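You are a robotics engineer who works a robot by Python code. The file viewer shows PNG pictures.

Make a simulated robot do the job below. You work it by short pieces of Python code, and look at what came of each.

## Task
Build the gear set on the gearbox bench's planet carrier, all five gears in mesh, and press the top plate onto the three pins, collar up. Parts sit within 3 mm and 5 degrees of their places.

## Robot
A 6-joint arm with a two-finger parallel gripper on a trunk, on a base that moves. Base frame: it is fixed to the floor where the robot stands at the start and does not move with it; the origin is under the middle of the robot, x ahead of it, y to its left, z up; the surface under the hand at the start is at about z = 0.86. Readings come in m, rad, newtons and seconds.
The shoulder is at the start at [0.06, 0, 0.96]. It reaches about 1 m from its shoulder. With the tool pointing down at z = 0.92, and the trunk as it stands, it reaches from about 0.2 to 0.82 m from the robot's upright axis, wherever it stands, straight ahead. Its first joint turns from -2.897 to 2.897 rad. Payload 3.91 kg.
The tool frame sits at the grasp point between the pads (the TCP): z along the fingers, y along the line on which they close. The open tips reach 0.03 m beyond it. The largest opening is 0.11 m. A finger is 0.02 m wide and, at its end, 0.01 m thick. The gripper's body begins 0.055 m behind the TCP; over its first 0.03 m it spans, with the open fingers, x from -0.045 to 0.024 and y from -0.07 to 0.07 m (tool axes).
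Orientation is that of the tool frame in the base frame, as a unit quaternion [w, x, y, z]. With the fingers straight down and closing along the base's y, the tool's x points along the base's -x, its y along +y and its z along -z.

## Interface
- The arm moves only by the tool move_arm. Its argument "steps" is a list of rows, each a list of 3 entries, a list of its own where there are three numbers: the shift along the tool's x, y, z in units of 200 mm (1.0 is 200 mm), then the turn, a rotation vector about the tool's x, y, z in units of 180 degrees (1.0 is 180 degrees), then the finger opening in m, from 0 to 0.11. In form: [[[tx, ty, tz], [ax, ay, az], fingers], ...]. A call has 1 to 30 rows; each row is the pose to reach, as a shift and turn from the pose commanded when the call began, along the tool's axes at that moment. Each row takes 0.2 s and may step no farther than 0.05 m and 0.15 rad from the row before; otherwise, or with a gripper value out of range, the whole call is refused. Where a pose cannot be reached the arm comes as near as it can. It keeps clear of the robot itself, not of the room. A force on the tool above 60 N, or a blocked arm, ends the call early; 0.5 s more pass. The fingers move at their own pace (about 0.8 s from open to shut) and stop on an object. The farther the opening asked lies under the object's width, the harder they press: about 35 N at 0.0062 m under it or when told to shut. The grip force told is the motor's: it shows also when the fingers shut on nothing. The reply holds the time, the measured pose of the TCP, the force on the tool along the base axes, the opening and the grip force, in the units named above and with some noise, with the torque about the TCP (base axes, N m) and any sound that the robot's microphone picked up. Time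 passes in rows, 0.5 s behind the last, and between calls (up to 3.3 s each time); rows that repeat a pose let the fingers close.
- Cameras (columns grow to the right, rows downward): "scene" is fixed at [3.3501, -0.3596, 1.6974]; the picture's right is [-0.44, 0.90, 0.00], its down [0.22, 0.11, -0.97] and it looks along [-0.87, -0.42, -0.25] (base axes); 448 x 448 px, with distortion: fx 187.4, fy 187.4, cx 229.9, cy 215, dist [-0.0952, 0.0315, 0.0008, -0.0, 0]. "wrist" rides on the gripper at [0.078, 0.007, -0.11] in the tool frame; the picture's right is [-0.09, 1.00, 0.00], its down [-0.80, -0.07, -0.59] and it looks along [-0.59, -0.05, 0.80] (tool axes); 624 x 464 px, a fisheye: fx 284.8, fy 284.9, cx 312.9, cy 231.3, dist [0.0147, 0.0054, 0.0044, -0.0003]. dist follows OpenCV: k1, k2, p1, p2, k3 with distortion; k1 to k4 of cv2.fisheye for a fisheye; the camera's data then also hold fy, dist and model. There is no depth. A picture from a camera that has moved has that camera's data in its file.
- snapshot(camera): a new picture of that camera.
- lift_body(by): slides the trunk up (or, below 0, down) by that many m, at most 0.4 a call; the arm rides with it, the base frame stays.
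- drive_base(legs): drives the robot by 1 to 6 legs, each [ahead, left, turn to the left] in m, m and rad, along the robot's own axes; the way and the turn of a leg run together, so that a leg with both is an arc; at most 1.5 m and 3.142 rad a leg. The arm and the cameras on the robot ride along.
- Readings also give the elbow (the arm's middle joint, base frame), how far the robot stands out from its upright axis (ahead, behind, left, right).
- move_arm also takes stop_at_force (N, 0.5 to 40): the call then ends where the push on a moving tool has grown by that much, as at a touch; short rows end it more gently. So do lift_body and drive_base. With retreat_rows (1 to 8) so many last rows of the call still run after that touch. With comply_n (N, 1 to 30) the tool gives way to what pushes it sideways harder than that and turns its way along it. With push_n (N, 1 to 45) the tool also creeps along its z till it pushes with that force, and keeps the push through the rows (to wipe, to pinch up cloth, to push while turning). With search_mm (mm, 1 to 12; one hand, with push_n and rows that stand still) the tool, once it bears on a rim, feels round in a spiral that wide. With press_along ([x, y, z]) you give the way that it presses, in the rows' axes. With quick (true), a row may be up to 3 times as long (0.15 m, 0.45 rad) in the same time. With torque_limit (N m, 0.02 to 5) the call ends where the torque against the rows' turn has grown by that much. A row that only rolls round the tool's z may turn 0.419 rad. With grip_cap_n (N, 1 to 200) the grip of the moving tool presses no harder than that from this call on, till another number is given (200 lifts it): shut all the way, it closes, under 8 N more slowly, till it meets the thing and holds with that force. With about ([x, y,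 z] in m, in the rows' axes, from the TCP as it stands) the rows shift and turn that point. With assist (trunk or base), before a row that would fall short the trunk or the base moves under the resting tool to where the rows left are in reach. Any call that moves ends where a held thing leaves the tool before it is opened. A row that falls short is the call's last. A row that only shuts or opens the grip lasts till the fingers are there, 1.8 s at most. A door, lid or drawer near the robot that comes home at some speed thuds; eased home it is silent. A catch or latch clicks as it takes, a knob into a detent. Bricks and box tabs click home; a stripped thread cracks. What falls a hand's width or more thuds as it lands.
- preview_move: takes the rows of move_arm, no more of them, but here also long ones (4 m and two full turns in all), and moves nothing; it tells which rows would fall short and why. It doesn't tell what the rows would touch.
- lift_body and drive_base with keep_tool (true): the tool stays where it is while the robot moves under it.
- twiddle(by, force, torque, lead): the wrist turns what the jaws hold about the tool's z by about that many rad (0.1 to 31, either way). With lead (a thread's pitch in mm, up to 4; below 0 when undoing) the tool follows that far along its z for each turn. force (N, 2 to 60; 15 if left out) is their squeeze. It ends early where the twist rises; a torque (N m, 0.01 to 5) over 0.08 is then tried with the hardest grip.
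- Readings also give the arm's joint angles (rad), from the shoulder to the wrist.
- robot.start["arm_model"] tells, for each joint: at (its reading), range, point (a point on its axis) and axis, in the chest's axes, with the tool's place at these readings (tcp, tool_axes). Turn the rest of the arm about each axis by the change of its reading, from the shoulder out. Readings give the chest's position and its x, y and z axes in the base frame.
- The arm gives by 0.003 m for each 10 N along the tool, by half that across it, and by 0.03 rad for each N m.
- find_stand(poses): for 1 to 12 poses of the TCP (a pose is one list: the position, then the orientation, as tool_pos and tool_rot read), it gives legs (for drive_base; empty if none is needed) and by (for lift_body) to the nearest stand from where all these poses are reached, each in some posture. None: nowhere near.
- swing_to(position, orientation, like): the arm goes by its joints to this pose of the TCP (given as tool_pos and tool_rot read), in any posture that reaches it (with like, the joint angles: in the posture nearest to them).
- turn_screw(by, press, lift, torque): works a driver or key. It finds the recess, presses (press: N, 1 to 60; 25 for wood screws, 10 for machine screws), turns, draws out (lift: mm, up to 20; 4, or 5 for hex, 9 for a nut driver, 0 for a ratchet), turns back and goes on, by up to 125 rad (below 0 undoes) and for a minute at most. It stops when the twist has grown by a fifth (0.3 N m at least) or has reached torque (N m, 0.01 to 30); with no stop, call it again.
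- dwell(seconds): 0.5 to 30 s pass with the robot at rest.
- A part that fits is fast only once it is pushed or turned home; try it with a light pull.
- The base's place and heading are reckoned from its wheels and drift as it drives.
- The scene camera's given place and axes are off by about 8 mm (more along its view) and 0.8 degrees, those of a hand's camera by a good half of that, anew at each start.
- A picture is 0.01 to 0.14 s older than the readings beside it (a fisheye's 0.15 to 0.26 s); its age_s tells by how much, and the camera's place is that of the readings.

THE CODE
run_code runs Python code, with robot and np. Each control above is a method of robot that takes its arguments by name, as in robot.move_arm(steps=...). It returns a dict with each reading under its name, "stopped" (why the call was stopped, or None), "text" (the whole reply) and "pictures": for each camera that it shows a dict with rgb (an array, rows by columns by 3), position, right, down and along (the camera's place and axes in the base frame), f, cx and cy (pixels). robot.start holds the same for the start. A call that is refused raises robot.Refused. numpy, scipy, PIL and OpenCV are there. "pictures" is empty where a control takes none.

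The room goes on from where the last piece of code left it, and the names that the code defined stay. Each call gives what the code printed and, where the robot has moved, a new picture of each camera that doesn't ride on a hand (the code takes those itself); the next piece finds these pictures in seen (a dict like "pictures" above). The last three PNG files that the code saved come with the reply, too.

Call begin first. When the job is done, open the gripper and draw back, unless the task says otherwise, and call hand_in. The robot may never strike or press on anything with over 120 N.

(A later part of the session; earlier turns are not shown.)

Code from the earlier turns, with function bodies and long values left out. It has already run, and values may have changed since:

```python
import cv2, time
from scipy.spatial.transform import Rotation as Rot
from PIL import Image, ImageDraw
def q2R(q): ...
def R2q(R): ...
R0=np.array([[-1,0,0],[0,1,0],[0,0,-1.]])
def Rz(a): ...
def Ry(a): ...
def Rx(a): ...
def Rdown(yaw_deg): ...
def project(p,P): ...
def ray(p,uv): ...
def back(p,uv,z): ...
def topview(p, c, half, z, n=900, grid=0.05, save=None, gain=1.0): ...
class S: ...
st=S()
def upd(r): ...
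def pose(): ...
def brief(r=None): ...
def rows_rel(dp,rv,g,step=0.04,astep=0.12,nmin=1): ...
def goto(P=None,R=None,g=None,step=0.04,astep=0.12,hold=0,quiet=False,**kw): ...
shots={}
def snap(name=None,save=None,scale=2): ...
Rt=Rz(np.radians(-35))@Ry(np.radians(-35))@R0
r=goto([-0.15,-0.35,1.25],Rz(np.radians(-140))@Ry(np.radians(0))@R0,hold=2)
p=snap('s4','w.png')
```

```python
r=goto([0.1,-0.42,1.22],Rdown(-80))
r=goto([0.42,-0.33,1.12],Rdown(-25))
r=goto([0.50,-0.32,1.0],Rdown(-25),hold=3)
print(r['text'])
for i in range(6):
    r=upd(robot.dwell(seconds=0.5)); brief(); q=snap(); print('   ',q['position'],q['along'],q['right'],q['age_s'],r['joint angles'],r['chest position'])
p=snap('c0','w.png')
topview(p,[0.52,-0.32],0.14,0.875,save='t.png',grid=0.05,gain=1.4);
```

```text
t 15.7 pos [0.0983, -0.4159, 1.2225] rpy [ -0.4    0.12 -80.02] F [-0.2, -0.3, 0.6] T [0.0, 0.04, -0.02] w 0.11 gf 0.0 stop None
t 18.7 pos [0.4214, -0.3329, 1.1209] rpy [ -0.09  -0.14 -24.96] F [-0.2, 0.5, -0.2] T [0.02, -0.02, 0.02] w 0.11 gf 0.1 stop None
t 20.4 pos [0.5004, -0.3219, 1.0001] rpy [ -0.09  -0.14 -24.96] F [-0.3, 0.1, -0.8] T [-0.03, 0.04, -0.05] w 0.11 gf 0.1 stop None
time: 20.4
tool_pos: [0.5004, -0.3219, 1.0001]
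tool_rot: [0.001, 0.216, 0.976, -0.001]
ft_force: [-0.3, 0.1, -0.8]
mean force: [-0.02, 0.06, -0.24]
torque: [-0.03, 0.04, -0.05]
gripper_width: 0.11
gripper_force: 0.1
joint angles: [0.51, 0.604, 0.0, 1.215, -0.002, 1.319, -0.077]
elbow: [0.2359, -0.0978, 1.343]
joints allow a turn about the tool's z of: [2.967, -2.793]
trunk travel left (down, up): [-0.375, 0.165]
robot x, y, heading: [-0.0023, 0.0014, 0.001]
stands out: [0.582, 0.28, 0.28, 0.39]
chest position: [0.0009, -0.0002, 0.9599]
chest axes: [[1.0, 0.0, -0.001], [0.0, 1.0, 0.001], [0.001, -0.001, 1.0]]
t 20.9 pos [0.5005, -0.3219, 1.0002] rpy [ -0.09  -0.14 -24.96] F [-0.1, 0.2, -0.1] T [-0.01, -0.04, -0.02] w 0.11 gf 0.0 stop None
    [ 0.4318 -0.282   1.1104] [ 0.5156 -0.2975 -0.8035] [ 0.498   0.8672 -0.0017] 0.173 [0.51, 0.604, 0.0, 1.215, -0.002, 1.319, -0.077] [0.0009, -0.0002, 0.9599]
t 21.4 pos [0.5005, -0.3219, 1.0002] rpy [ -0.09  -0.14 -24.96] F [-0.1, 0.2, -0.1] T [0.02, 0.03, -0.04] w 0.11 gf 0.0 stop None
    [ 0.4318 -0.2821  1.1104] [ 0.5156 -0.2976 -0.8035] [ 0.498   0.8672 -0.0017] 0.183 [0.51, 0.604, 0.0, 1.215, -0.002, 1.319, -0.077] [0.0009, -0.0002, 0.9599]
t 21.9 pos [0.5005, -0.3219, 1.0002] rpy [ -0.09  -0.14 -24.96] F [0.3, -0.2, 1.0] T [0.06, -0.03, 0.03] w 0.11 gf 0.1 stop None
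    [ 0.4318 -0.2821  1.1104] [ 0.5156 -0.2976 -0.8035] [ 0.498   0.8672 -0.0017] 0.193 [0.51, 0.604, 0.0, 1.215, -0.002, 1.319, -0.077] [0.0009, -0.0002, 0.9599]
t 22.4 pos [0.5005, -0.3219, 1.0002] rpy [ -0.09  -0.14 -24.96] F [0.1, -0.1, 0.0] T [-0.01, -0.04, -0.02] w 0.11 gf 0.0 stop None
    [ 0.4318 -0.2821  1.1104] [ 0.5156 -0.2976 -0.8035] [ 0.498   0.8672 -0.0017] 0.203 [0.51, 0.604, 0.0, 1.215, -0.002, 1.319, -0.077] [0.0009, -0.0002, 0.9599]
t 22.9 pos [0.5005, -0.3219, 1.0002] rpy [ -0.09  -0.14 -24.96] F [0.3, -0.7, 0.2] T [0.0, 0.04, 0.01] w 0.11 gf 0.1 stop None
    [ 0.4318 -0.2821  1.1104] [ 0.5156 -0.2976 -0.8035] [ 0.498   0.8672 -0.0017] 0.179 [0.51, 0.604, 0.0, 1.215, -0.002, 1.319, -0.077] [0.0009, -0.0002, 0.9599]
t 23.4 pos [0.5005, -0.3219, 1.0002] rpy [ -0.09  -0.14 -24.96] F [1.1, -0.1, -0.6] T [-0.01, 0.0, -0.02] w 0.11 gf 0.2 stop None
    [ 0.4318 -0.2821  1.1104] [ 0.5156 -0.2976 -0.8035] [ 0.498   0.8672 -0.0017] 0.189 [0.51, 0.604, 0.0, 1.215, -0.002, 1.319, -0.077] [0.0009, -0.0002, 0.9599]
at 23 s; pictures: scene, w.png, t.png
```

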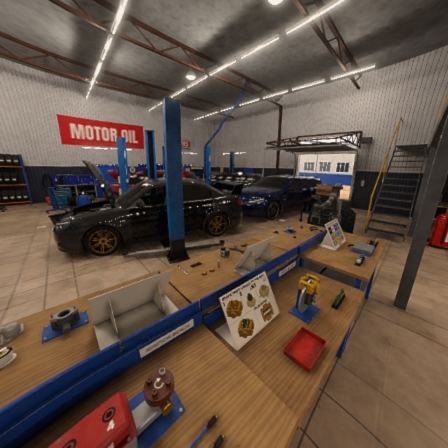

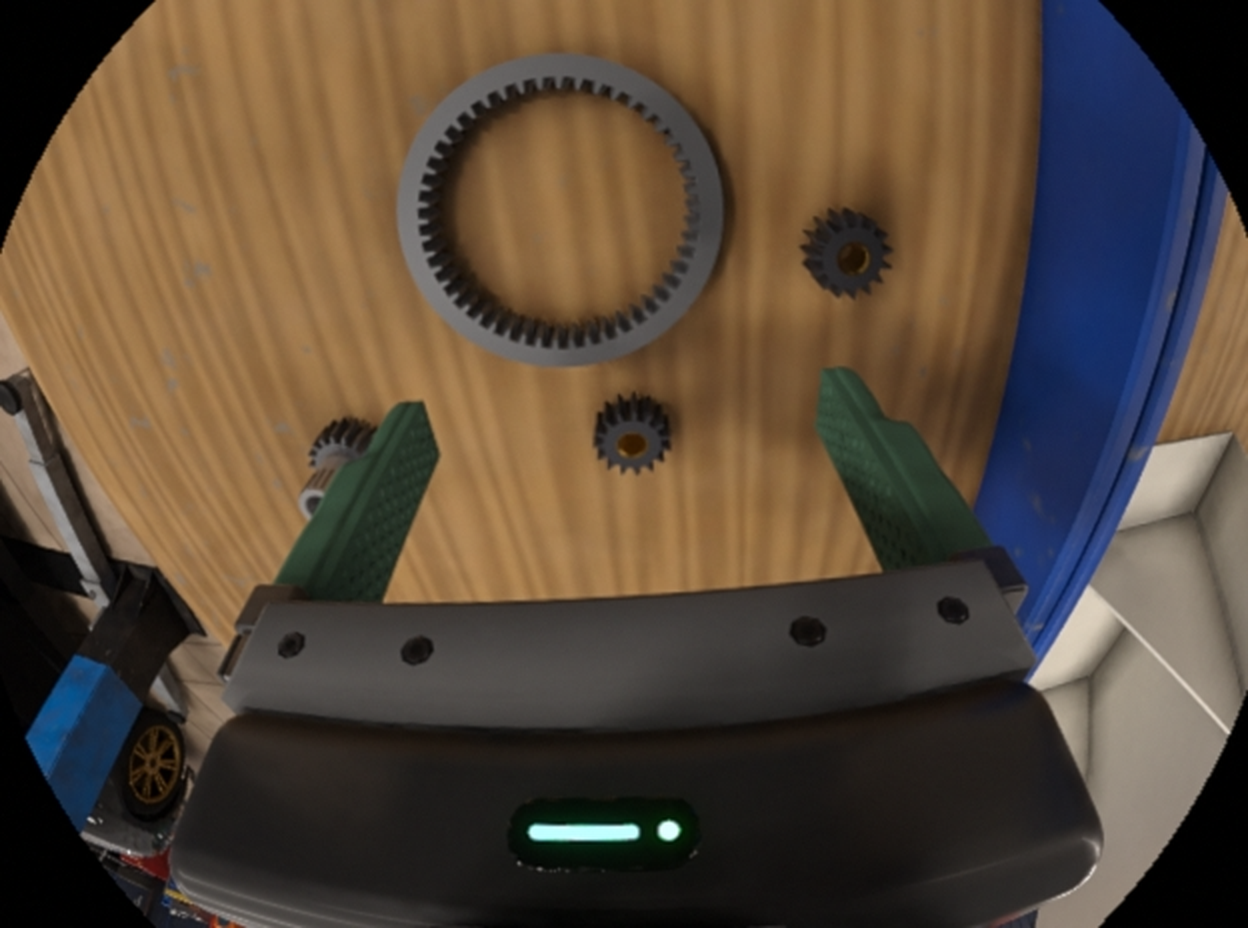

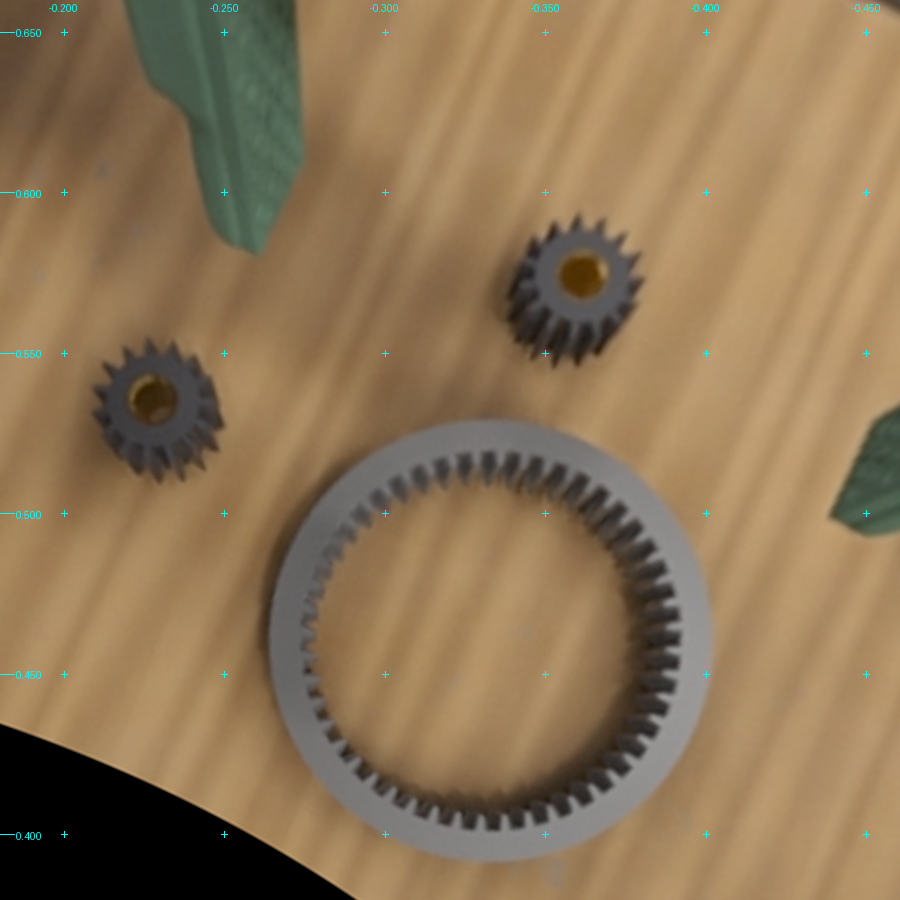

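```python
def goto_big(P,R,**kw):
    p0,Rc=pose()
    ang=np.linalg.norm(Rot.from_matrix(Rc.T@R).as_rotvec())
    return goto(P,R,**kw)
def view(name,P,R):
    r=goto(P,R,hold=3,quiet=True)
    if 'out of reach' in r['text']: print(name,'short')
    r=upd(robot.dwell(seconds=0.5)); brief()
    return snap(name)
r=upd(robot.lift_body(by=0.08,keep_tool=True)); brief()
T=np.array([0.51,-0.335,0.875])
def lookpose(T,yaw,pitch,dist,roll=0,off=0.30):
    # put T on the ray that is 'off' rad above the optical axis (toward the picture's top)
    R=Rz(np.radians(yaw))@Ry(np.radians(pitch))@Rx(np.radians(roll))@R0
    a=np.arctan2(0.59,0.80)-off
    d=R@np.array([-np.sin(a),0,np.cos(a)])
    cam=T-dist*d
    return cam-R@np.array([0.078,0.007,-0.11]),R
plan=[(-25,0,0.23,0),(20,0,0.23,0),(65,0,0.24,0),(110,0,0.25,0),(65,0,0.33,0),(-25,18,0.24,0),(-25,-15,0.25,0),(-25,0,0.25,18),(-25,0,0.25,-18),(-70,0,0.24,0),(-115,0,0.25,0),(-160,0,0.26,0),(-90,0,0.33,0)]
for i,(y,pt,d,ro) in enumerate(plan):
    P,R=lookpose(T,y,pt,d,ro); print(i,P)
```

```text
t 25.3 pos [0.4999, -0.3218, 0.9986] rpy [  0.     0.   -24.96] F [-0.9, 0.2, 0.6] T [0.01, 0.01, -0.01] w 0.11 gf 0.0 stop None
0 [ 0.5091 -0.3423  0.9822]
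1 [ 0.5145 -0.3408  0.9822]
2 [ 0.5159 -0.3389  0.9916]
3 [ 0.518  -0.3366  1.0011]
4 [ 0.5034 -0.3657  1.0766]
5 [ 0.5388 -0.3562  0.9862]
6 [ 0.4737 -0.3258  0.9957]
7 [ 0.4868 -0.3745  0.9927]
8 [ 0.5198 -0.3039  0.9971]
9 [ 0.5031 -0.3364  0.9916]
10 [ 0.5055 -0.3281  1.0011]
11 [ 0.5147 -0.3258  1.0105]
12 [ 0.503  -0.3044  1.0766]
at 25 s; pictures: scene
```

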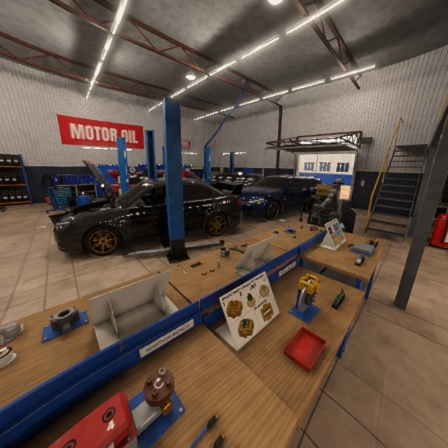

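```python
for i,(y,pt,d,ro) in enumerate(plan):
    P,R=lookpose(T,y,pt,d,ro); view('k%d'%i,P,R)
ims=[topview(shots['k%d'%i],[0.51,-0.335],0.2,0.88,n=400,grid=0) for i in range(12)]
Image.fromarray(np.vstack([np.hstack(ims[j*4:j*4+4]) for j in range(3)])).save('t.png')
```

```text
t 26.7 pos [0.5067, -0.3419, 0.9825] rpy [ -0.09  -0.14 -24.96] F [0.6, 0.0, 0.4] T [-0.01, 0.01, 0.0] w 0.11 gf 0.1 stop None
t 29.2 pos [0.5163, -0.3405, 0.9817] rpy [ 0.19 -0.27 20.04] F [-0.2, -0.3, 0.9] T [0.0, -0.01, 0.06] w 0.11 gf 0.0 stop None
t 31.8 pos [0.5168, -0.3402, 0.9931] rpy [ 0.41  0.01 64.84] F [0.3, 0.2, -0.5] T [-0.02, -0.04, 0.01] w 0.11 gf 0.0 stop None
t 34.4 pos [0.5193, -0.337, 1.0004] rpy [  0.09   0.07 110.2 ] F [1.1, -0.1, 0.3] T [0.0, 0.03, 0.02] w 0.11 gf 0.2 stop None
t 37.0 pos [0.503, -0.3654, 1.0772] rpy [-0.22 -0.13 64.93] F [0.8, 0.6, -0.5] T [-0.01, 0.04, 0.06] w 0.11 gf 0.0 stop None
t 41.0 pos [0.5391, -0.3545, 0.9856] rpy [ -0.16  17.87 -24.81] F [-0.1, -1.0, 0.3] T [-0.03, 0.01, 0.0] w 0.11 gf 0.0 stop None
t 43.2 pos [0.4716, -0.3278, 0.9971] rpy [  0.06 -14.95 -25.3 ] F [-0.2, -0.7, -0.1] T [0.01, -0.02, 0.01] w 0.11 gf 0.0 stop None
t 45.2 pos [0.4877, -0.3731, 0.9921] rpy [ 18.01   0.12 -25.13] F [0.7, -0.1, 0.3] T [0.01, -0.01, -0.01] w 0.11 gf 0.0 stop None
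t 47.6 pos [0.521, -0.3046, 0.9955] rpy [-17.99  -0.22 -25.  ] F [-0.1, 0.5, 0.5] T [0.0, 0.03, 0.01] w 0.11 gf 0.1 stop None
t 50.4 pos [0.5014, -0.3363, 0.9929] rpy [  0.16  -0.03 -69.64] F [0.3, -0.4, 0.3] T [-0.01, 0.0, 0.01] w 0.11 gf 0.0 stop None
t 53.0 pos [0.5057, -0.3284, 1.0016] rpy [  -0.25    0.03 -115.16] F [0.4, 0.0, -0.6] T [0.01, 0.03, -0.01] w 0.11 gf 0.2 stop None
t 55.6 pos [0.5155, -0.3264, 1.0095] rpy [  -0.13   -0.09 -159.85] F [-0.1, 0.7, 0.0] T [0.01, 0.01, 0.0] w 0.11 gf 0.0 stop None
t 59.0 pos [0.5017, -0.3019, 1.0771] rpy [  0.16  -0.16 -90.32] F [1.2, 0.7, 0.0] T [-0.01, 0.0, -0.03] w 0.11 gf 0.1 stop None
at 59 s; pictures: scene, t.png
```

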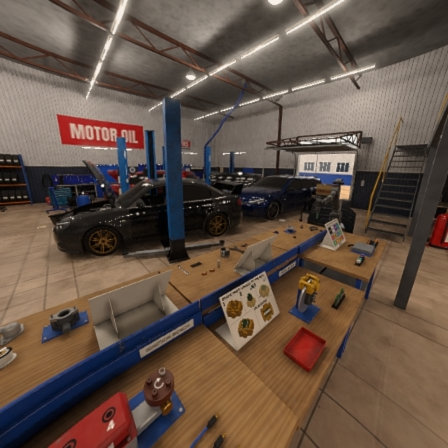

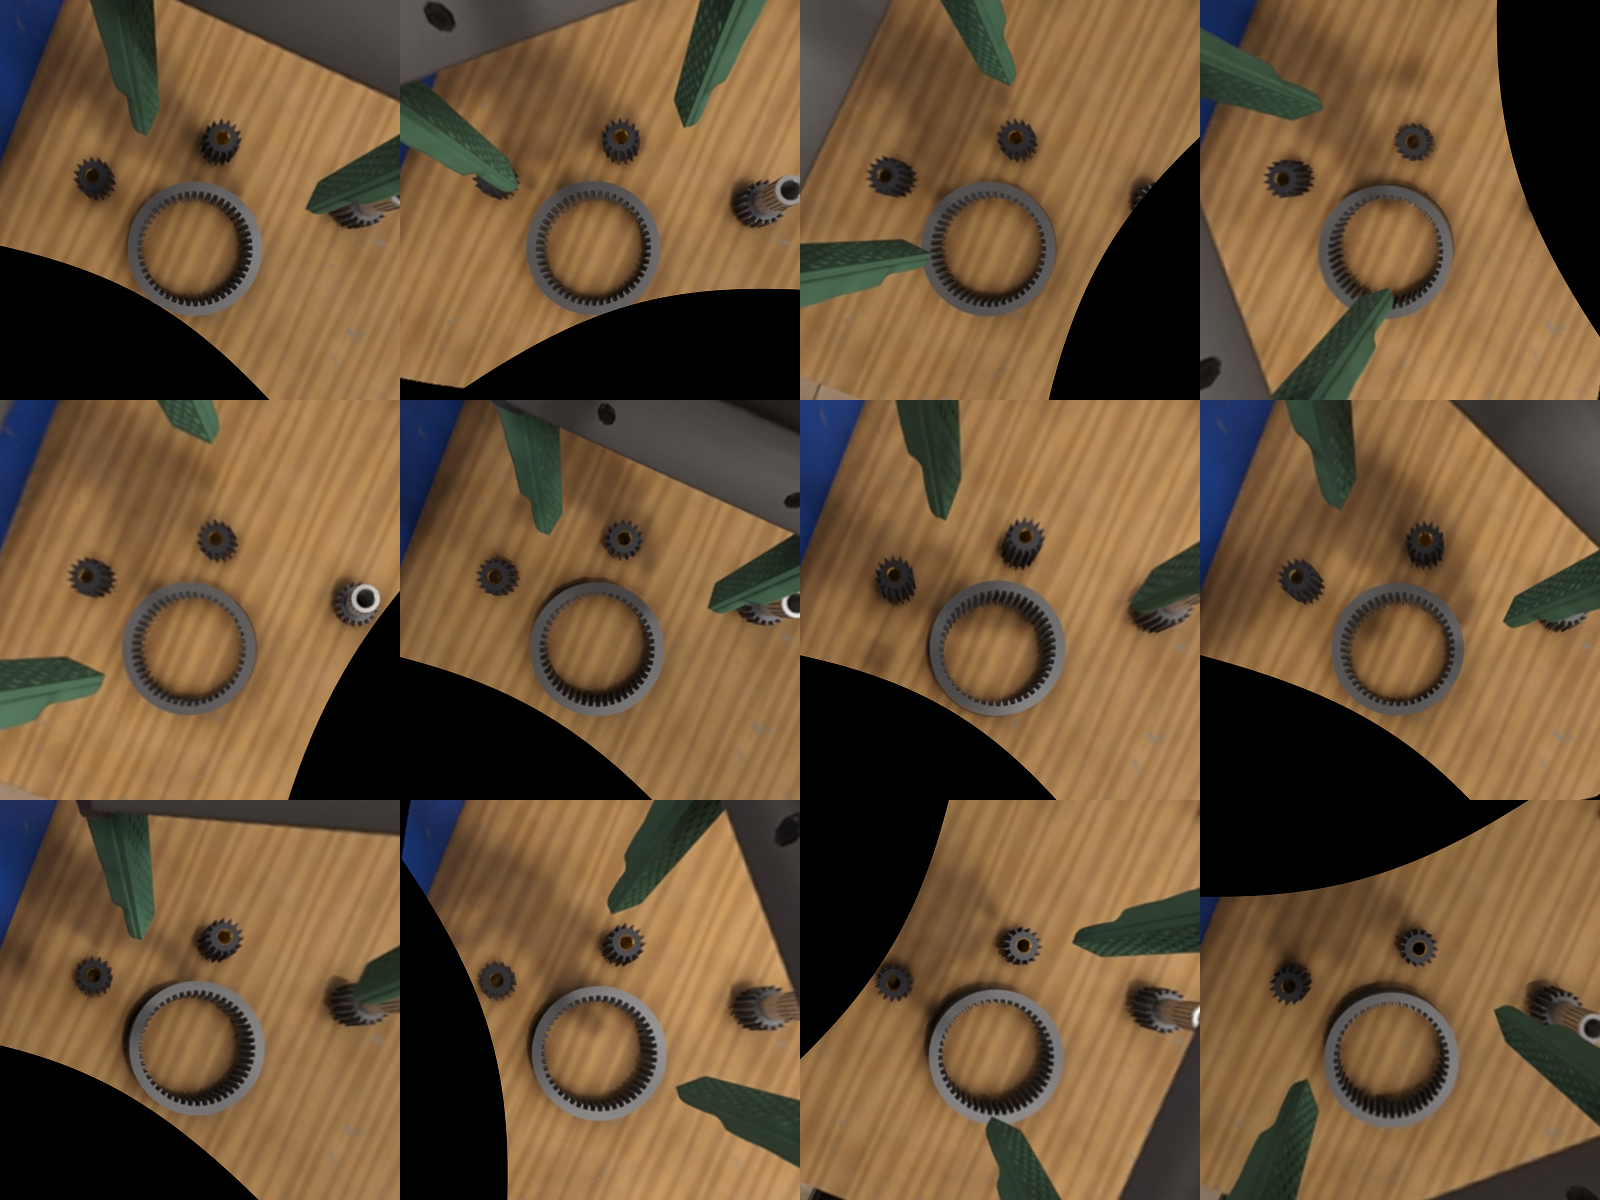

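```python
from scipy.optimize import least_squares
from scipy.ndimage import map_coordinates, gaussian_filter, gaussian_filter1d
# nominal mount from all shots
Ms=[];ts=[]
for k,p in shots.items():
    if 'tool' not in p: continue
    C=np.stack([p['right'],p['down'],p['along']],1); P,R=p['tool']
    Ms.append(Rot.from_matrix(R.T@C)); ts.append(R.T@(p['position']-P))
M0=Rot.concatenate(Ms).mean().as_matrix(); t0=np.mean(ts,0)
print(M0,t0,np.std(ts,0),np.std([(m*Rot.from_matrix(M0).inv()).as_rotvec() for m in Ms],0))
def toolpose(p):
    C=np.stack([p['right'],p['down'],p['along']],1); U,_,V=np.linalg.svd(C); C=U@V
    R=C@M0.T; return p['position']-R@t0,R
cal=np.zeros(6)
def cc(p,c=None):
    c=cal if c is None else c
    if '_tp' not in p: p['_tp']=toolpose(p)
    P,R=p['_tp']; C=R@Rot.from_rotvec(c[3:6]).as_matrix()@M0
    q=dict(p); q['position']=P+R@(t0+c[:3]); q['right'],q['down'],q['along']=C.T
    return q
# gripper mask (open)
gm=np.zeros((464,624),np.uint8)
cv2.fillPoly(gm,[np.array([(0,464),(80,440),(108,335),(120,292),(136,288),(168,228),(196,197),(215,197),(223,228),(196,297),(436,282),(405,214),(408,181),(426,180),(460,208),(492,270),(505,270),(520,300),(556,420),(624,464)],np.int32)],1)
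yy,xx=np.mgrid[:464,:624]; gm[np.hypot(xx-312.9,yy-231.3)>325]=1; gm[:3]=1; gm[:,:3]=1; gm[:,-3:]=1
def samp(img,uv): return map_coordinates(img,[uv[...,1],uv[...,0]],order=1,mode='nearest')
def chroma(p):
    a=p['rgb'].astype(float); return a[...,0]-a[...,2]
def lum(p): return p['rgb'].astype(float).mean(-1)
def circ_edges(q,img,c,rad,z,win,sign,n=90,mask=gm,thr=0,far=None,sig=0.0004):
    a=np.arange(n)*2*np.pi/n; rr=np.arange(rad-win,rad+win,0.0001)
    Pts=np.stack([c[0]+np.cos(a)[:,None]*rr,c[1]+np.sin(a)[:,None]*rr,np.full((n,len(rr)),z)],-1)
    uv=project(q,Pts); pr=samp(img,uv); bad=samp(mask.astype(float),uv).max(1)>0 if mask is not None else np.zeros(n,bool)
    g=gaussian_filter1d(pr,sig/0.0001,axis=1,order=1,mode='nearest')
    g=np.abs(g) if sign==0 else g*sign
    j=g.argmax(1); ok=(~bad)&(j>2)&(j<len(rr)-3)&(g.max(1)>thr)
    if far is not None:
        v=q['position'][:2]-Pts[:,len(rr)//2,:2]; s=v[:,0]*np.cos(a)+v[:,1]*np.sin(a)
        ok&=(s*far<0)
    return uv[np.arange(n),j][ok]
def fitcirc(xy,r0=None):
    c=xy.mean(0)
    if r0 is None:
        A=np.c_[2*xy,np.ones(len(xy))]; s=np.linalg.lstsq(A,(xy**2).sum(1),rcond=None)[0]; x0=[s[0],s[1],np.sqrt(s[2]+s[0]**2+s[1]**2)]
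        f=lambda x:np.hypot(*(xy-x[:2]).T)-x[2]
    else:
        x0=c; f=lambda x:np.hypot(*(xy-x[:2]).T)-r0
    s=least_squares(f,x0,loss='soft_l1',f_scale=0.0002,x_scale=0.001)
    return s.x,np.median(np.abs(s.fun))
names=['k%d'%i for i in range(13)]
def findbore(q,c,z,half=0.012):
    im=topview(q,c,half+0.012,z,n=120,grid=0).astype(float)
    sat=(im[...,0]-im[...,2])/(im[...,0]+im[...,2]+10)
    g=np.linspace(half+0.012,-half-0.012,120); r=np.hypot(*np.meshgrid(g,g))
    k=(r<0.007)/(r<0.007).sum()-((r>0.008)&(r<0.012))/((r>0.008)&(r<0.012)).sum()
    sc=cv2.filter2D(sat,-1,k[25:95,25:95]); sc[r>half]=-9
    i,j=np.unravel_index(sc.argmax(),sc.shape); return np.array([c[0]+g[i],c[1]+g[j]]),sc.max()
for k in names:
    q=cc(shots[k]); print(k,findbore(q,[0.533,-0.228],0.88),findbore(q,[0.571,-0.358],0.88))
ims=[topview(cc(shots[k]),[0.571,-0.358],0.03,0.88,n=300,grid=0,gain=1.6) for k in names[:12]]
Image.fromarray(np.vstack([np.hstack(ims[j*4:j*4+4]) for j in range(3)])).save('t.png')
```

```text
[[-0.0879 -0.8012 -0.5919]
 [ 0.9961 -0.0707 -0.0523]
 [ 0.     -0.5942  0.8043]] [ 0.078   0.0068 -0.1103] [0.001  0.0011 0.001 ] [0.0011 0.0015 0.0016]
k0 (array([ 0.5344, -0.227 ]), np.float64(0.47860146961032457)) (array([ 0.572 , -0.3578]), np.float64(0.6424854829270451))
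k1 (array([ 0.5449, -0.2286]), np.float64(0.004009342859769356)) (array([ 0.5732, -0.3562]), np.float64(0.6214379375715193))
k2 (array([ 0.5344, -0.2193]), np.float64(0.4807308199087236)) (array([ 0.5724, -0.3509]), np.float64(0.591036426557505))
k3 (array([ 0.5308, -0.2165]), np.float64(0.4752845067930034)) (array([ 0.5684, -0.3481]), np.float64(0.4794167791711028))
k4 (array([ 0.5336, -0.2209]), np.float64(0.4097671259199235)) (array([ 0.5716, -0.3505]), np.float64(0.5141984200383796))
k5 (array([ 0.5336, -0.2294]), np.float64(0.5024237907745698)) (array([ 0.5716, -0.3598]), np.float64(0.5232389737522494))
k6 (array([ 0.5356, -0.2286]), np.float64(0.48768731856964387)) (array([ 0.574, -0.361]), np.float64(0.566997278703331))
k7 (array([ 0.5332, -0.231 ]), np.float64(0.49176890556011754)) (array([ 0.5708, -0.3606]), np.float64(0.5960957735068333))
k8 (array([ 0.5352, -0.2286]), np.float64(0.510791409205323)) (array([ 0.5732, -0.3602]), np.float64(0.6273620282375937))
k9 (array([ 0.53  , -0.2314]), np.float64(0.4925291633887747)) (array([ 0.5676, -0.3622]), np.float64(0.6420989491729843))
k10 (array([ 0.5267, -0.2286]), np.float64(0.4270144106673298)) (array([ 0.5639, -0.359 ]), np.float64(0.5463677381347034))
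k11 (array([ 0.5235, -0.223 ]), np.float64(0.43615891096326953)) (array([ 0.5611, -0.3546]), np.float64(0.398481710116499))
k12 (array([ 0.5272, -0.229 ]), np.float64(0.3587823056384606)) (array([ 0.5643, -0.359 ]), np.float64(0.4797497267330111))
at 59 s; pictures: t.png
```

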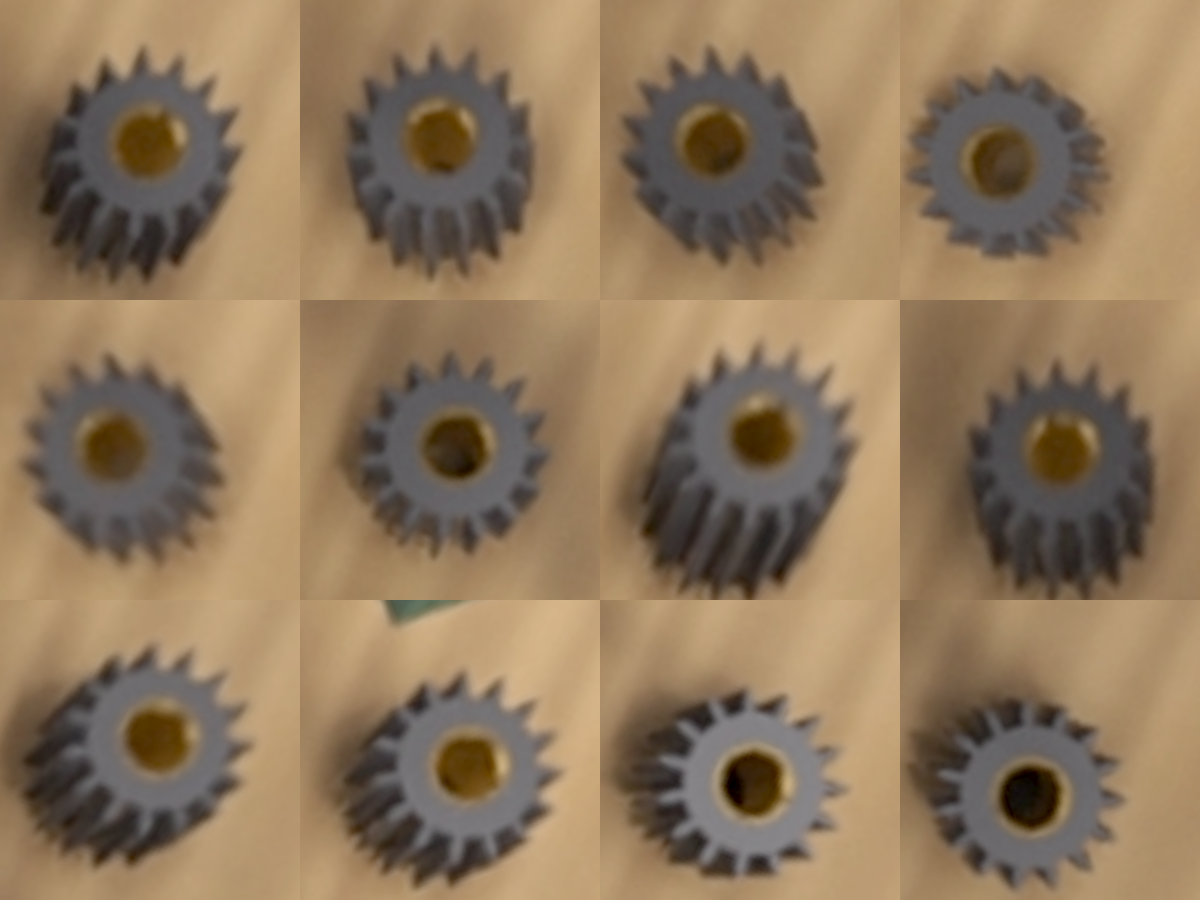

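```python
Ms=[];ts=[]
for k in names+['c0']:
    p=shots[k]
    C=np.stack([p['right'],p['down'],p['along']],1); P,R=p['tool']
    Ms.append(Rot.from_matrix(R.T@C)); ts.append(R.T@(p['position']-P))
M0=Rot.concatenate(Ms).mean().as_matrix(); t0=np.mean(ts,0)
print(M0,t0,np.std(ts,0),np.std([(m*Rot.from_matrix(M0).inv()).as_rotvec() for m in Ms],0))
for p in shots.values(): p.pop('_tp',None)
def sat(p):
    a=p['rgb'].astype(float); return (a[...,0]-a[...,2])
objs={'A':[0.530,-0.224,0.88,0.0078],'B':[0.568,-0.355,0.88,0.0078],'ring':[0.459,-0.33,0.88,0.067]}
def collect():
    obs=[]
    for k in names+['c0']:
        q=cc(shots[k]); im=sat(q); sh=None
        for o in ('B','A'):
            x=objs[o]; c,s=findbore(q,x[:2],x[2])
            if s<0.25: continue
            if sh is None: sh=c-x[:2]
            uv=circ_edges(q,im,c,x[3],x[2],0.0018,-1,n=36)
            if len(uv)>25: obs.append((k,o,uv))
        x=objs['ring']
        uv=circ_edges(q,im,np.array(x[:2])+sh,x[3],x[2],0.004,1,n=90,far=1)
        obs.append((k,'ring',uv))
    return obs
def solve(obs):
    global cal
    on=list(objs)
    def f(x,det=False):
        c=x[:6]; res=[]
        for k,o,uv in obs:
            ob=x[6+4*on.index(o):10+4*on.index(o)]; q=cc(shots[k],c)
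            xy=back(q,uv,ob[2])[:,:2]
            e=np.hypot(*(xy-ob[:2]).T)-ob[3]
            res.append(e)
            if det:
                fc,m=fitcirc(xy); print(k,o,len(uv),np.round((fc-np.r_[ob[:2],ob[3]])*1000,2),round(m*1000,2))
        return np.concatenate(res)
    x0=np.r_[cal,np.concatenate([objs[o] for o in on])]
    s=least_squares(f,x0,loss='soft_l1',f_scale=0.0003,x_scale=0.001)
    cal=s.x[:6]
    for i,o in enumerate(on): objs[o]=list(s.x[6+4*i:10+4*i])
    cov=np.linalg.inv(s.jac.T@s.jac)*(0.0003**2)
    print('cal',cal*1000,'sd',np.sqrt(np.diag(cov))[:6]*1000); print({o:np.round(v,4) for o,v in objs.items()},np.median(abs(s.fun)))
    return f,s.x
for it in range(3):
    obs=collect(); f,x=solve(obs)
f(x,True);
```

```text
[[-0.0878 -0.8013 -0.5918]
 [ 0.9961 -0.0705 -0.0523]
 [ 0.0002 -0.5941  0.8044]] [ 0.0779  0.0067 -0.1104] [0.0008 0.0012 0.0009] [0.0011 0.0015 0.0017]
cal [  6.4815   0.7923   2.4184  -1.6389  -5.093  -14.0534] sd [0.1948 0.1471 0.3787 0.5843 0.4512 1.8633]
{'A': array([ 0.5283, -0.2244,  0.8798,  0.008 ]), 'B': array([ 0.5678, -0.354 ,  0.8795,  0.0081]), 'ring': array([ 0.4569, -0.3281,  0.8797,  0.0668])} 0.00048540654675670314
cal [  6.0961   0.5674   3.5113  -2.995   -4.8387 -12.719 ] sd [0.1963 0.1469 0.3765 0.5979 0.4633 1.8748]
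{'A': array([ 0.5284, -0.2248,  0.8795,  0.0079]), 'B': array([ 0.5676, -0.354 ,  0.8792,  0.008 ]), 'ring': array([ 0.457 , -0.3279,  0.8795,  0.0666])} 0.0005141701770270818
cal [  6.0738   0.5843   3.5256  -2.8595  -4.7636 -12.9667] sd [0.197  0.1469 0.3778 0.6041 0.4654 1.8911]
{'A': array([ 0.5284, -0.2249,  0.8795,  0.0079]), 'B': array([ 0.5676, -0.354 ,  0.8792,  0.008 ]), 'ring': array([ 0.457 , -0.3279,  0.8795,  0.0666])} 0.0005155948229161457
k0 B 36 [ 0.26  1.75 -0.26] 0.08
k0 A 36 [-0.1   1.2  -0.08] 0.06
k0 ring 78 [ 0.34  1.97 -0.21] 0.11
k1 B 36 [-0.73 -0.94 -0.32] 0.09
k1 ring 77 [-0.88 -1.08 -0.22] 0.05
k2 B 36 [-0.18 -0.25 -0.15] 0.1
k2 A 36 [-0.04  0.47 -0.03] 0.19
k2 ring 64 [-0.33 -0.19  0.17] 0.09
k3 B 36 [ 0.21  0.59 -0.18] 0.08
k3 A 36 [ 0.75  0.98 -0.04] 0.17
k3 ring 50 [1.06 0.53 0.  ] 0.13
k4 B 36 [-1.23  0.65 -0.27] 0.13
k4 A 36 [-1.05  0.38 -0.36] 0.12
k4 ring 63 [-0.55  0.1  -0.42] 0.11
k5 B 36 [-0.1  -0.22  0.12] 0.09
k5 A 36 [-0.38  0.09 -0.13] 0.08
k5 ring 90 [-0.16 -0.23  0.17] 0.14
k6 B 36 [ 1.2  -0.92 -0.05] 0.18
k6 A 36 [ 0.06 -0.83 -0.06] 0.12
k6 ring 66 [ 0.62 -0.4   0.06] 0.17
k7 B 36 [-0.2  -0.76 -0.33] 0.12
k7 A 36 [-0.5  -2.02 -0.2 ] 0.09
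k7 ring 90 [ 0.07 -0.66 -0.64] 0.08
k8 B 36 [ 0.72 -0.19  0.08] 0.08
k8 A 36 [ 0.39 -0.31 -0.18] 0.05
k8 ring 67 [ 0.85 -0.21 -0.04] 0.12
k9 B 36 [ 0.07 -0.68  0.06] 0.09
k9 A 36 [ 0.11 -1.22 -0.11] 0.04
k9 ring 75 [ 0.15 -0.8   0.09] 0.12
k10 B 36 [0.93 0.35 0.27] 0.06
k10 A 36 [ 1.44 -0.42 -0.  ] 0.06
k10 ring 54 [0.77 0.03 0.14] 0.12
k11 B 36 [-0.1   0.34  0.23] 0.06
k11 A 36 [ 0.12 -0.03  0.18] 0.08
k11 ring 59 [-0.84  0.29  0.39] 0.11
k12 B 36 [-0.21  1.42  0.44] 0.14
k12 A 36 [-0.01  0.57  0.33] 0.06
k12 ring 61 [ 0.22  0.93 -0.04] 0.13
c0 B 36 [-0.42  0.03 -0.22] 0.06
c0 A 36 [-0.67  0.24 -0.27] 0.07
c0 ring 90 [-0.58  0.47  0.08] 0.13
at 59 s; pictures: none, as the robot has not moved
```

```python
for k in names+['c0']:
    p=shots[k]; P,R=toolpose(p); P2,R2=p['tool']
    print(k,np.round((P-P2)*1000,2),np.round(Rot.from_matrix(R@R2.T).as_rotvec()*1000,2))
for p in shots.values():
    if 'tool' in p: p['_tp']=p['tool']
for it in range(3):
    obs=collect(); f,x=solve(obs)
f(x,True);
```

```text
k0 [ 1.78  1.81 -1.32] [ 1.03 -0.28  1.95]
k1 [ 0.25 -2.16  0.61] [-0.86  4.15 -2.08]
k2 [ 0.17 -0.28  0.57] [-0.35  1.37 -3.51]
k3 [ 0.46  1.42 -0.76] [ 0.48  0.21 -0.13]
k4 [-1.49 -1.04 -0.33] [1.45 0.79 2.84]
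k5 [ 0.12 -1.38  1.17] [-1.33 -0.12 -0.68]
k6 [ 1.16 -0.05 -0.67] [-0.3   0.27  0.06]
k7 [-0.37 -1.98 -1.37] [-0.71  1.67 -0.34]
k8 [-0.56  0.33  1.4 ] [ 0.58 -1.28 -0.77]
k9 [ 0.54 -1.19 -0.44] [-2.18  1.2  -0.62]
k10 [ 1.98 -0.85 -0.66] [-1.15  1.75  0.17]
k11 [0.84 0.16 1.13] [-1.27 -0.45  0.63]
k12 [0.64 0.17 0.2 ] [-1.21  0.88  1.1 ]
c0 [-0.75  0.76 -0.08] [0.37 0.99 2.25]
cal [  2.2246  -0.3278   6.161  -12.1949   2.4061   1.8097] sd [0.2115 0.1398 0.3951 0.5657 0.522  1.744 ]
{'A': array([ 0.5296, -0.2276,  0.8819,  0.0077]), 'B': array([ 0.5656, -0.3539,  0.8818,  0.0078]), 'ring': array([ 0.4583, -0.3267,  0.8818,  0.0649])} 0.0004919017693685995
cal [  2.165   -0.2908   6.1856 -12.1315   2.5316   2.2098] sd [0.2164 0.1452 0.4107 0.5831 0.5332 1.7621]
{'A': array([ 0.5296, -0.2277,  0.8819,  0.0077]), 'B': array([ 0.5656, -0.3539,  0.8818,  0.0078]), 'ring': array([ 0.4583, -0.3267,  0.8817,  0.0649])} 0.0004923743345101195
cal [  2.2105  -0.2941   6.1975 -12.1521   2.3378   2.1767] sd [0.2158 0.1445 0.408  0.5792 0.5278 1.7536]
{'A': array([ 0.5296, -0.2277,  0.8819,  0.0077]), 'B': array([ 0.5656, -0.3539,  0.8818,  0.0078]), 'ring': array([ 0.4583, -0.3267,  0.8817,  0.0649])} 0.0004974730132637772
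k0 B 36 [-0.85 -1.08 -0.23] 0.08
k0 A 36 [-0.62 -0.57  0.04] 0.06
k0 ring 79 [-1.07 -0.71  0.16] 0.09
k1 B 36 [-0.82  0.93 -0.37] 0.08
k1 ring 76 [-0.38  0.47 -0.33] 0.06
k2 B 36 [-0.23 -0.41 -0.2 ] 0.1
k2 A 36 [-0.56 -0.22 -0.05] 0.17
k2 ring 64 [-0.29 -0.65  0.16] 0.08
k3 B 36 [ 0.23 -1.03 -0.15] 0.06
k3 A 36 [ 0.33 -1.01 -0.05] 0.15
k3 ring 50 [ 0.25 -1.21  0.29] 0.11
k4 B 36 [ 0.51  0.21 -0.24] 0.13
k4 A 36 [ 0.52  0.88 -0.31] 0.15
k4 ring 63 [0.41 0.3  0.19] 0.11
k5 B 36 [0.22 0.54 0.06] 0.08
k5 A 36 [ 0.28  0.59 -0.11] 0.11
k5 ring 90 [ 0.69  0.43 -0.08] 0.12
k6 B 36 [-0.1  -1.01 -0.06] 0.15
k6 A 36 [-0.3  -0.22  0.08] 0.12
k6 ring 67 [-0.83 -0.71  0.41] 0.1
k7 B 36 [ 0.85  0.29 -0.31] 0.09
k7 A 36 [ 0.94  0.81 -0.02] 0.12
k7 ring 86 [ 0.81  0.37 -0.04] 0.08
k8 B 36 [0.86 0.62 0.01] 0.09
k8 A 36 [ 1.01 -0.36 -0.15] 0.05
k8 ring 68 [ 1.79  0.3  -0.46] 0.1
k9 B 36 [0.02 0.02 0.08] 0.1
k9 A 36 [-0.12  0.03  0.  ] 0.05
k9 ring 78 [-0.07  0.03  0.04] 0.08
k10 B 36 [-0.5   0.46  0.33] 0.04
k10 A 36 [-0.61  0.49  0.07] 0.05
k10 ring 55 [-0.61  0.55  0.13] 0.07
k11 B 36 [-0.55  0.1   0.23] 0.03
k11 A 36 [-0.34 -0.59  0.15] 0.07
k11 ring 59 [-0.21 -0.19 -0.  ] 0.14
k12 B 36 [0.02 1.43 0.49] 0.11
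k12 A 36 [-0.1   1.54  0.43] 0.06
k12 ring 62 [0.04 1.49 0.22] 0.15
c0 B 36 [-0.04 -0.8  -0.25] 0.1
c0 A 36 [ 0.51 -0.29 -0.17] 0.08
c0 ring 90 [ 0.07 -0.37  0.08] 0.12
at 59 s; pictures: none, as the robot has not moved
```

```python
am=robot.start['arm_model']
def fk(r):
    T=np.eye(4)
    for a,a0,pt,ax in zip(r['joint angles'],am['at'],am['point'],am['axis']):
        ax=np.array(ax,float); n=np.linalg.norm(ax)
        if n<0.5: continue
        R=Rot.from_rotvec(ax/n*(a-a0)).as_matrix(); A=np.eye(4); A[:3,:3]=R; A[:3,3]=np.array(pt)-R@np.array(pt); T=T@A
    Rt=Rot.from_matrix(np.array(am['tool_axes']).T).as_matrix()
    P=T[:3,:3]@np.array(am['tcp'])+T[:3,3]; R=T[:3,:3]@Rt
    C=Rot.from_matrix(np.array(r['chest axes']).T).as_matrix()
    return np.array(r['chest position'])+C@P,C@R
_snap=snap
def snap(name=None,save=None,scale=2):
    p=_snap(name,save,scale); p['r']={k:v for k,v in st.r.items() if k not in('pictures','text')}; p['fk']=fk(st.r); return p
P,R=lookpose(T,-25,0,0.23)
view('e0',P,R)
def rel(dp=(0,0,0),rv=(0,0,0),g=None,hold=3,step=0.04,astep=0.12,**kw):
    if g is not None: st.grip=g
    rows=rows_rel(np.array(dp,float),np.array(rv,float),st.grip,step,astep); rows+=[rows[-1]]*hold
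    return upd(robot.move_arm(steps=rows,**kw))
cmd=[np.zeros(3)]
steps=[(0,0,0),(0.001,0,0),(0.001,0,0),(0.003,0,0),(0.005,0,0),(0.01,0,0),(-0.001,0,0),(-0.001,0,0),(-0.018,0,0),(0,0.002,0),(0,0.01,0),(0,-0.012,0),(0,0,-0.03),(0,0,0.03)]
for i,s in enumerate(steps):
    rel(s); upd(robot.dwell(seconds=0.5)); snap('e%d'%(i+1)); cmd.append(cmd[-1]+s)
def vispos(p):
    q=dict(p); q['_tp']=(p['fk'][0],shots['e0']['fk'][1]); q=cc(q); im=sat(q); out=[]
    x=objs['B']; c,s=findbore(q,x[:2],x[2]); sh=c-x[:2]
    uv=circ_edges(q,im,c,x[3],x[2],0.0018,-1,n=36); fc,_=fitcirc(back(q,uv,x[2])[:,:2]); out.append(fc[:2]-x[:2])
    x=objs['ring']; uv=circ_edges(q,im,np.array(x[:2])+sh,x[3],x[2],0.004,1,n=90,far=1); fc,_=fitcirc(back(q,uv,x[2])[:,:2]); out.append(fc[:2]-x[:2])
    return p['fk'][0]-np.r_[np.mean(out,0),0]
e0=shots['e0']; Rr=e0['tool'][1]
for i in range(len(cmd)):
    p=shots['e%d'%i]; c=Rr@cmd[i]
    f_=lambda a,b:np.round((a-b-c)*1000,2)
    print(np.round(cmd[i]*1000),'read',f_(p['tool'][0],e0['tool'][0]),'cam',f_(toolpose(p)[0],e0['tool'][0]),'fk',f_(p['fk'][0],e0['tool'][0]),'vis',f_(vispos(p),e0['tool'][0])[:2])
```

```text
t 62.2 pos [0.509, -0.3439, 0.9819] rpy [ -0.36   0.04 -25.07] F [0.6, -0.8, 0.3] T [0.01, 0.01, 0.04] w 0.11 gf 0.2 stop None
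[0. 0. 0.] read [0. 0. 0.] cam [ 1.28 -0.65 -0.72] fk [1.59 1.14 0.03] vis [ 0.58 -0.15]
[0. 0. 0.] read [0.  0.  0.1] cam [ 1.28 -0.75 -0.62] fk [1.59 1.14 0.03] vis [ 0.51 -0.14]
[1. 0. 0.] read [ 0.61 -0.72 -0.6 ] cam [ 1.22 -0.64  0.19] fk [ 1.85  1.09 -0.32] vis [ 0.91 -0.31]
[2. 0. 0.] read [1.41 0.25 0.7 ] cam [ 1.45 -0.7  -0.46] fk [2.25 0.97 1.31] vis [ 0.42 -0.08]
[5. 0. 0.] read [ 0.83 -0.42 -0.7 ] cam [ 0.64 -0.34 -1.42] fk [ 2.17  1.47 -0.6 ] vis [0.97 0.03]
[10.  0.  0.] read [ 1.06 -1.04 -0.01] cam [ 1.8   0.07 -1.12] fk [ 2.07  0.82 -0.44] vis [ 1.16 -0.42]
[20.  0.  0.] read [-0.28  1.03 -1.31] cam [-0.41  0.33 -1.56] fk [ 1.61  2.21 -0.33] vis [0.77 0.84]
[19.  0.  0.] read [-1.09  0.35 -1.61] cam [-1.62  0.26 -1.56] fk [ 0.27  2.27 -1.41] vis [-0.04  0.45]
[18.  0.  0.] read [ 1.2   1.37 -1.11] cam [ 0.14  1.11 -0.61] fk [ 0.49  2.65 -1.61] vis [0.68 1.08]
[0. 0. 0.] read [ 0.3  1.  -1.3] cam [ 0.21  1.75 -2.2 ] fk [ 1.41  2.64 -1.49] vis [0.42 1.53]
[0. 2. 0.] read [ 0.15  1.29 -1.59] cam [ 2.61  1.43 -2.07] fk [ 1.81  2.05 -0.31] vis [0.59 0.92]
[ 0. 12.  0.] read [ 0.72 -0.27 -0.12] cam [ 2.21  1.18 -0.57] fk [ 3.16  2.69 -0.65] vis [1.92 0.81]
[0. 0. 0.] read [ 1.5  1.3 -0.2] cam [ 1.98  2.23 -1.45] fk [ 2.96  3.03 -0.27] vis [1.72 1.93]
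[  0.   0. -30.] read [1.4  1.54 0.2 ] cam [ 0.77  1.68 -0.24] fk [ 2.07  3.96 -0.26] vis [0.89 2.2 ]
[0. 0. 0.] read [ 1.   0.9 -0.6] cam [0.81 0.15 0.62] fk [1.89 2.26 1.41] vis [0.53 1.02]
at 82 s; pictures: scene
```

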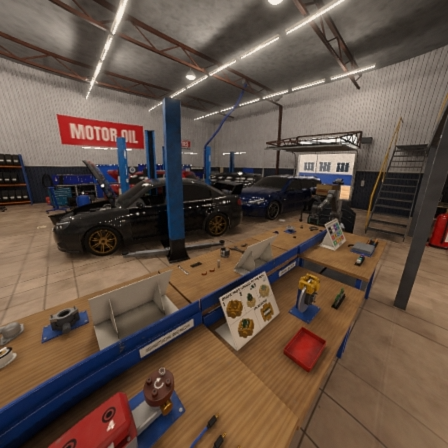

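```python
def fuse(p):
    P1,R1=toolpose(p); P2,R2=p['tool']
    return (P1+P2)/2, Rot.from_matrix([R1,R2]).mean().as_matrix()
def cc(p,c=None,dv=None):
    c=cal if c is None else c
    if '_tp' not in p: p['_tp']=fuse(p)
    P,R=p['_tp']
    if dv is None: dv=p.get('dv')
    if dv is not None: P=P+dv[:3]; R=Rot.from_rotvec(dv[3:]).as_matrix()@R
    C=R@Rot.from_rotvec(c[3:6]).as_matrix()@M0
    q=dict(p); q['position']=P+R@(t0+c[:3]); q['right'],q['down'],q['along']=C.T; q['P']=P; q['R']=R
    if len(c)>6: q['f']=p['f']*(1+c[6]); q['fy']=p['fy']*(1+c[6]); q['cx']=p['cx']+c[7]*285; q['cy']=p['cy']+c[8]*285
    return q
for p in shots.values(): p.pop('_tp',None)
names=['k%d'%i for i in range(13)]+['e0','e6','e13']
def solve2(obs,nc=6):
    global cal
    on=list(objs); vn=sorted(set(k for k,_,_ in obs)); no=nc+4*len(on)
    def f(x):
        c=x[:nc]; res=[]; qs={k:cc(shots[k],c,x[no+6*i:no+6*i+6]) for i,k in enumerate(vn)}
        for k,o,uv in obs:
            ob=x[nc+4*on.index(o):nc+4+4*on.index(o)]
            xy=back(qs[k],uv,ob[2])[:,:2]
            e=(np.hypot(*(xy-ob[:2]).T)-ob[3])
            if o!='ring': e=e-e.mean()*0.9
            e=e/0.0004; res.append(np.sign(e)*np.sqrt(2*(np.sqrt(1+e*e)-1)))
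        d=x[no:].reshape(-1,6); res.append((d[:,:3]/0.0005).ravel()); res.append((d[:,3:]/0.0012).ravel())
        res.append(c[:3]/0.004); res.append(c[3:6]/0.007); res.append(c[6:]/0.01)
        return np.concatenate(res)
    x0=np.r_[np.r_[cal,0,0,0][:nc],np.concatenate([objs[o] for o in on]),np.zeros(6*len(vn))]
    s=least_squares(f,x0,x_scale=0.001,max_nfev=15)
    cal=s.x[:nc]
    for i,o in enumerate(on): objs[o]=list(s.x[nc+4*i:nc+4+4*i])
    for i,k in enumerate(vn): shots[k]['dv']=s.x[no+6*i:no+6*i+6]
    cov=np.linalg.inv(s.jac.T@s.jac)
    print('cal',cal*1000,'\n sd',np.sqrt(np.diag(cov))[:nc+4]*1000); print({o:np.round(v,4) for o,v in objs.items()},s.cost)
    d=s.x[no:].reshape(-1,6); print('view err rms',d.std(0)*1000)
for it in range(2):
    obs=collect(); solve2(obs)
c6=cal.copy(); o6={k:list(v) for k,v in objs.items()}
solve2(obs,9)
cal=c6; solve2(obs,6)
```

```text
cal [  2.0131   0.3422   6.044  -10.4062   4.407    4.4122] 
 sd [0.438  0.3857 1.2651 0.7942 0.7568 3.4133 0.4046 0.478  0.8658 0.1773]
{'A': array([ 0.5301, -0.2273,  0.8805,  0.0078]), 'B': array([ 0.566 , -0.3544,  0.8803,  0.0078]), 'ring': array([ 0.4582, -0.3268,  0.8801,  0.0655])} 266.0010652855
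view err rms [0.4835 0.3853 0.4277 0.6487 0.4747 0.7248]
cal [  2.0257   0.375    6.0513 -10.3805   4.3186   4.7128] 
 sd [0.4381 0.3858 1.2645 0.7931 0.7574 3.4213 0.4054 0.4778 0.8657 0.1775]
{'A': array([ 0.5301, -0.2273,  0.8805,  0.0078]), 'B': array([ 0.566 , -0.3544,  0.8803,  0.0078]), 'ring': array([ 0.4582, -0.3268,  0.8801,  0.0654])} 285.505000326918
view err rms [0.4801 0.3835 0.4298 0.6607 0.5018 0.6996]
cal [  1.9208   0.3113   5.5723 -11.049   -7.7743   3.9158  15.7429   1.4231  17.5909] 
 sd [0.4966 0.4444 1.2682 2.3859 2.7772 3.5663 2.8803 3.2927 3.7016 0.4126 0.5468 0.8673 0.1781]
{'A': array([ 0.5298, -0.2289,  0.8801,  0.0076]), 'B': array([ 0.5651, -0.3541,  0.8802,  0.0077]), 'ring': array([ 0.459 , -0.3269,  0.8798,  0.0645])} 266.2578794652846
view err rms [0.5088 0.4009 0.4137 0.6124 0.4723 0.7963]
cal [  2.0257   0.375    6.0513 -10.3805   4.3185   4.7128] 
 sd [0.4381 0.3858 1.2645 0.7931 0.7574 3.4213 0.4054 0.4778 0.8657 0.1775]
{'A': array([ 0.5301, -0.2273,  0.8805,  0.0078]), 'B': array([ 0.566 , -0.3544,  0.8803,  0.0078]), 'ring': array([ 0.4582, -0.3268,  0.8801,  0.0654])} 285.50500039522905
view err rms [0.4801 0.3835 0.4298 0.6607 0.5018 0.6996]
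at 82 s; pictures: none, as the robot has not moved
```

```python
def crop_draw(p,pts_list,box,scale=6,gain=1.0):
    x0,y0,x1,y1=box
    im=p['rgb'][y0:y1,x0:x1]; im=(255*(im/255.)**(1/gain)).astype(np.uint8)
    I=Image.fromarray(im).resize(((x1-x0)*scale,(y1-y0)*scale),Image.BICUBIC); d=ImageDraw.Draw(I)
    for pts,col in pts_list:
        for u,v in np.atleast_2d(pts):
            u=(u-x0+0.5)*scale; v=(v-y0+0.5)*scale; d.ellipse([u-1.5,v-1.5,u+1.5,v+1.5],fill=col)
    return np.array(I)
p=shots['k0']; q=cc(p); q0=cc(p,np.zeros(6))
tp=np.array([[x,y,z] for x in(-0.01,0,0.01) for y in(-0.055,0.055) for z in (0.03,0.02,0.01,0)])
a=project(q,q['P']+tp@q['R'].T); b=project(q0,q0['P']+tp@q0['R'].T)
Image.fromarray(np.hstack([crop_draw(p,[(a,'red'),(b,'blue')],(150,170,250,290),gain=1.4),crop_draw(p,[(a,'red'),(b,'blue')],(385,160,485,280),gain=1.4)])).save('t.png')
# photometric check on the table plane
def tabimg(k,c,z,dv=None,n=300,half=0.2):
    q=cc(shots[k],c,dv); a=np.linspace(half,-half,n); X,Y=np.meshgrid(0.49+a,-0.39+a,indexing='ij')
    uv=project(q,np.stack([X,Y,np.full_like(X,z)],-1)).astype(np.float32)
    im=cv2.remap(shots[k]['rgb'].astype(np.float32).sum(-1),uv[...,0],uv[...,1],cv2.INTER_LINEAR)
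    m=cv2.remap(1-gm.astype(np.float32),uv[...,0],uv[...,1],cv2.INTER_LINEAR)>0.99
    L=np.log(im+30); L=gaussian_filter(L,0.8)-gaussian_filter(L,3)
    m=cv2.erode(m.astype(np.uint8),np.ones((13,13)))>0
    for o,r_ in (((0.53,-0.227),0.045),((0.566,-0.354),0.045),((0.458,-0.327),0.09),((0.51,-0.53),0.08)): m&=np.hypot(X-o[0],Y-o[1])>r_
    m&=((X-0.125)*0.375+(Y+0.62)*0.927<0.53)
    return L,m
for z in np.arange(0.854,0.867,0.002):
    Ls,ms=zip(*[tabimg(k,cal,z) for k in names]); Ls=np.array(Ls); ms=np.array(ms)
    mu=(Ls*ms).sum(0)/np.maximum(ms.sum(0),1); print(round(z,4),np.sqrt((((Ls-mu)*ms)**2).sum()/ms.sum()))
```

```text
0.854 0.013229776713353096
0.856 0.010031274827101009
0.858 0.006517688459600799
0.86 0.0041704466328253715
0.862 0.005998597850862158
0.864 0.009909147356493253
0.866 0.01380169275079885
at 82 s; pictures: t.png
```

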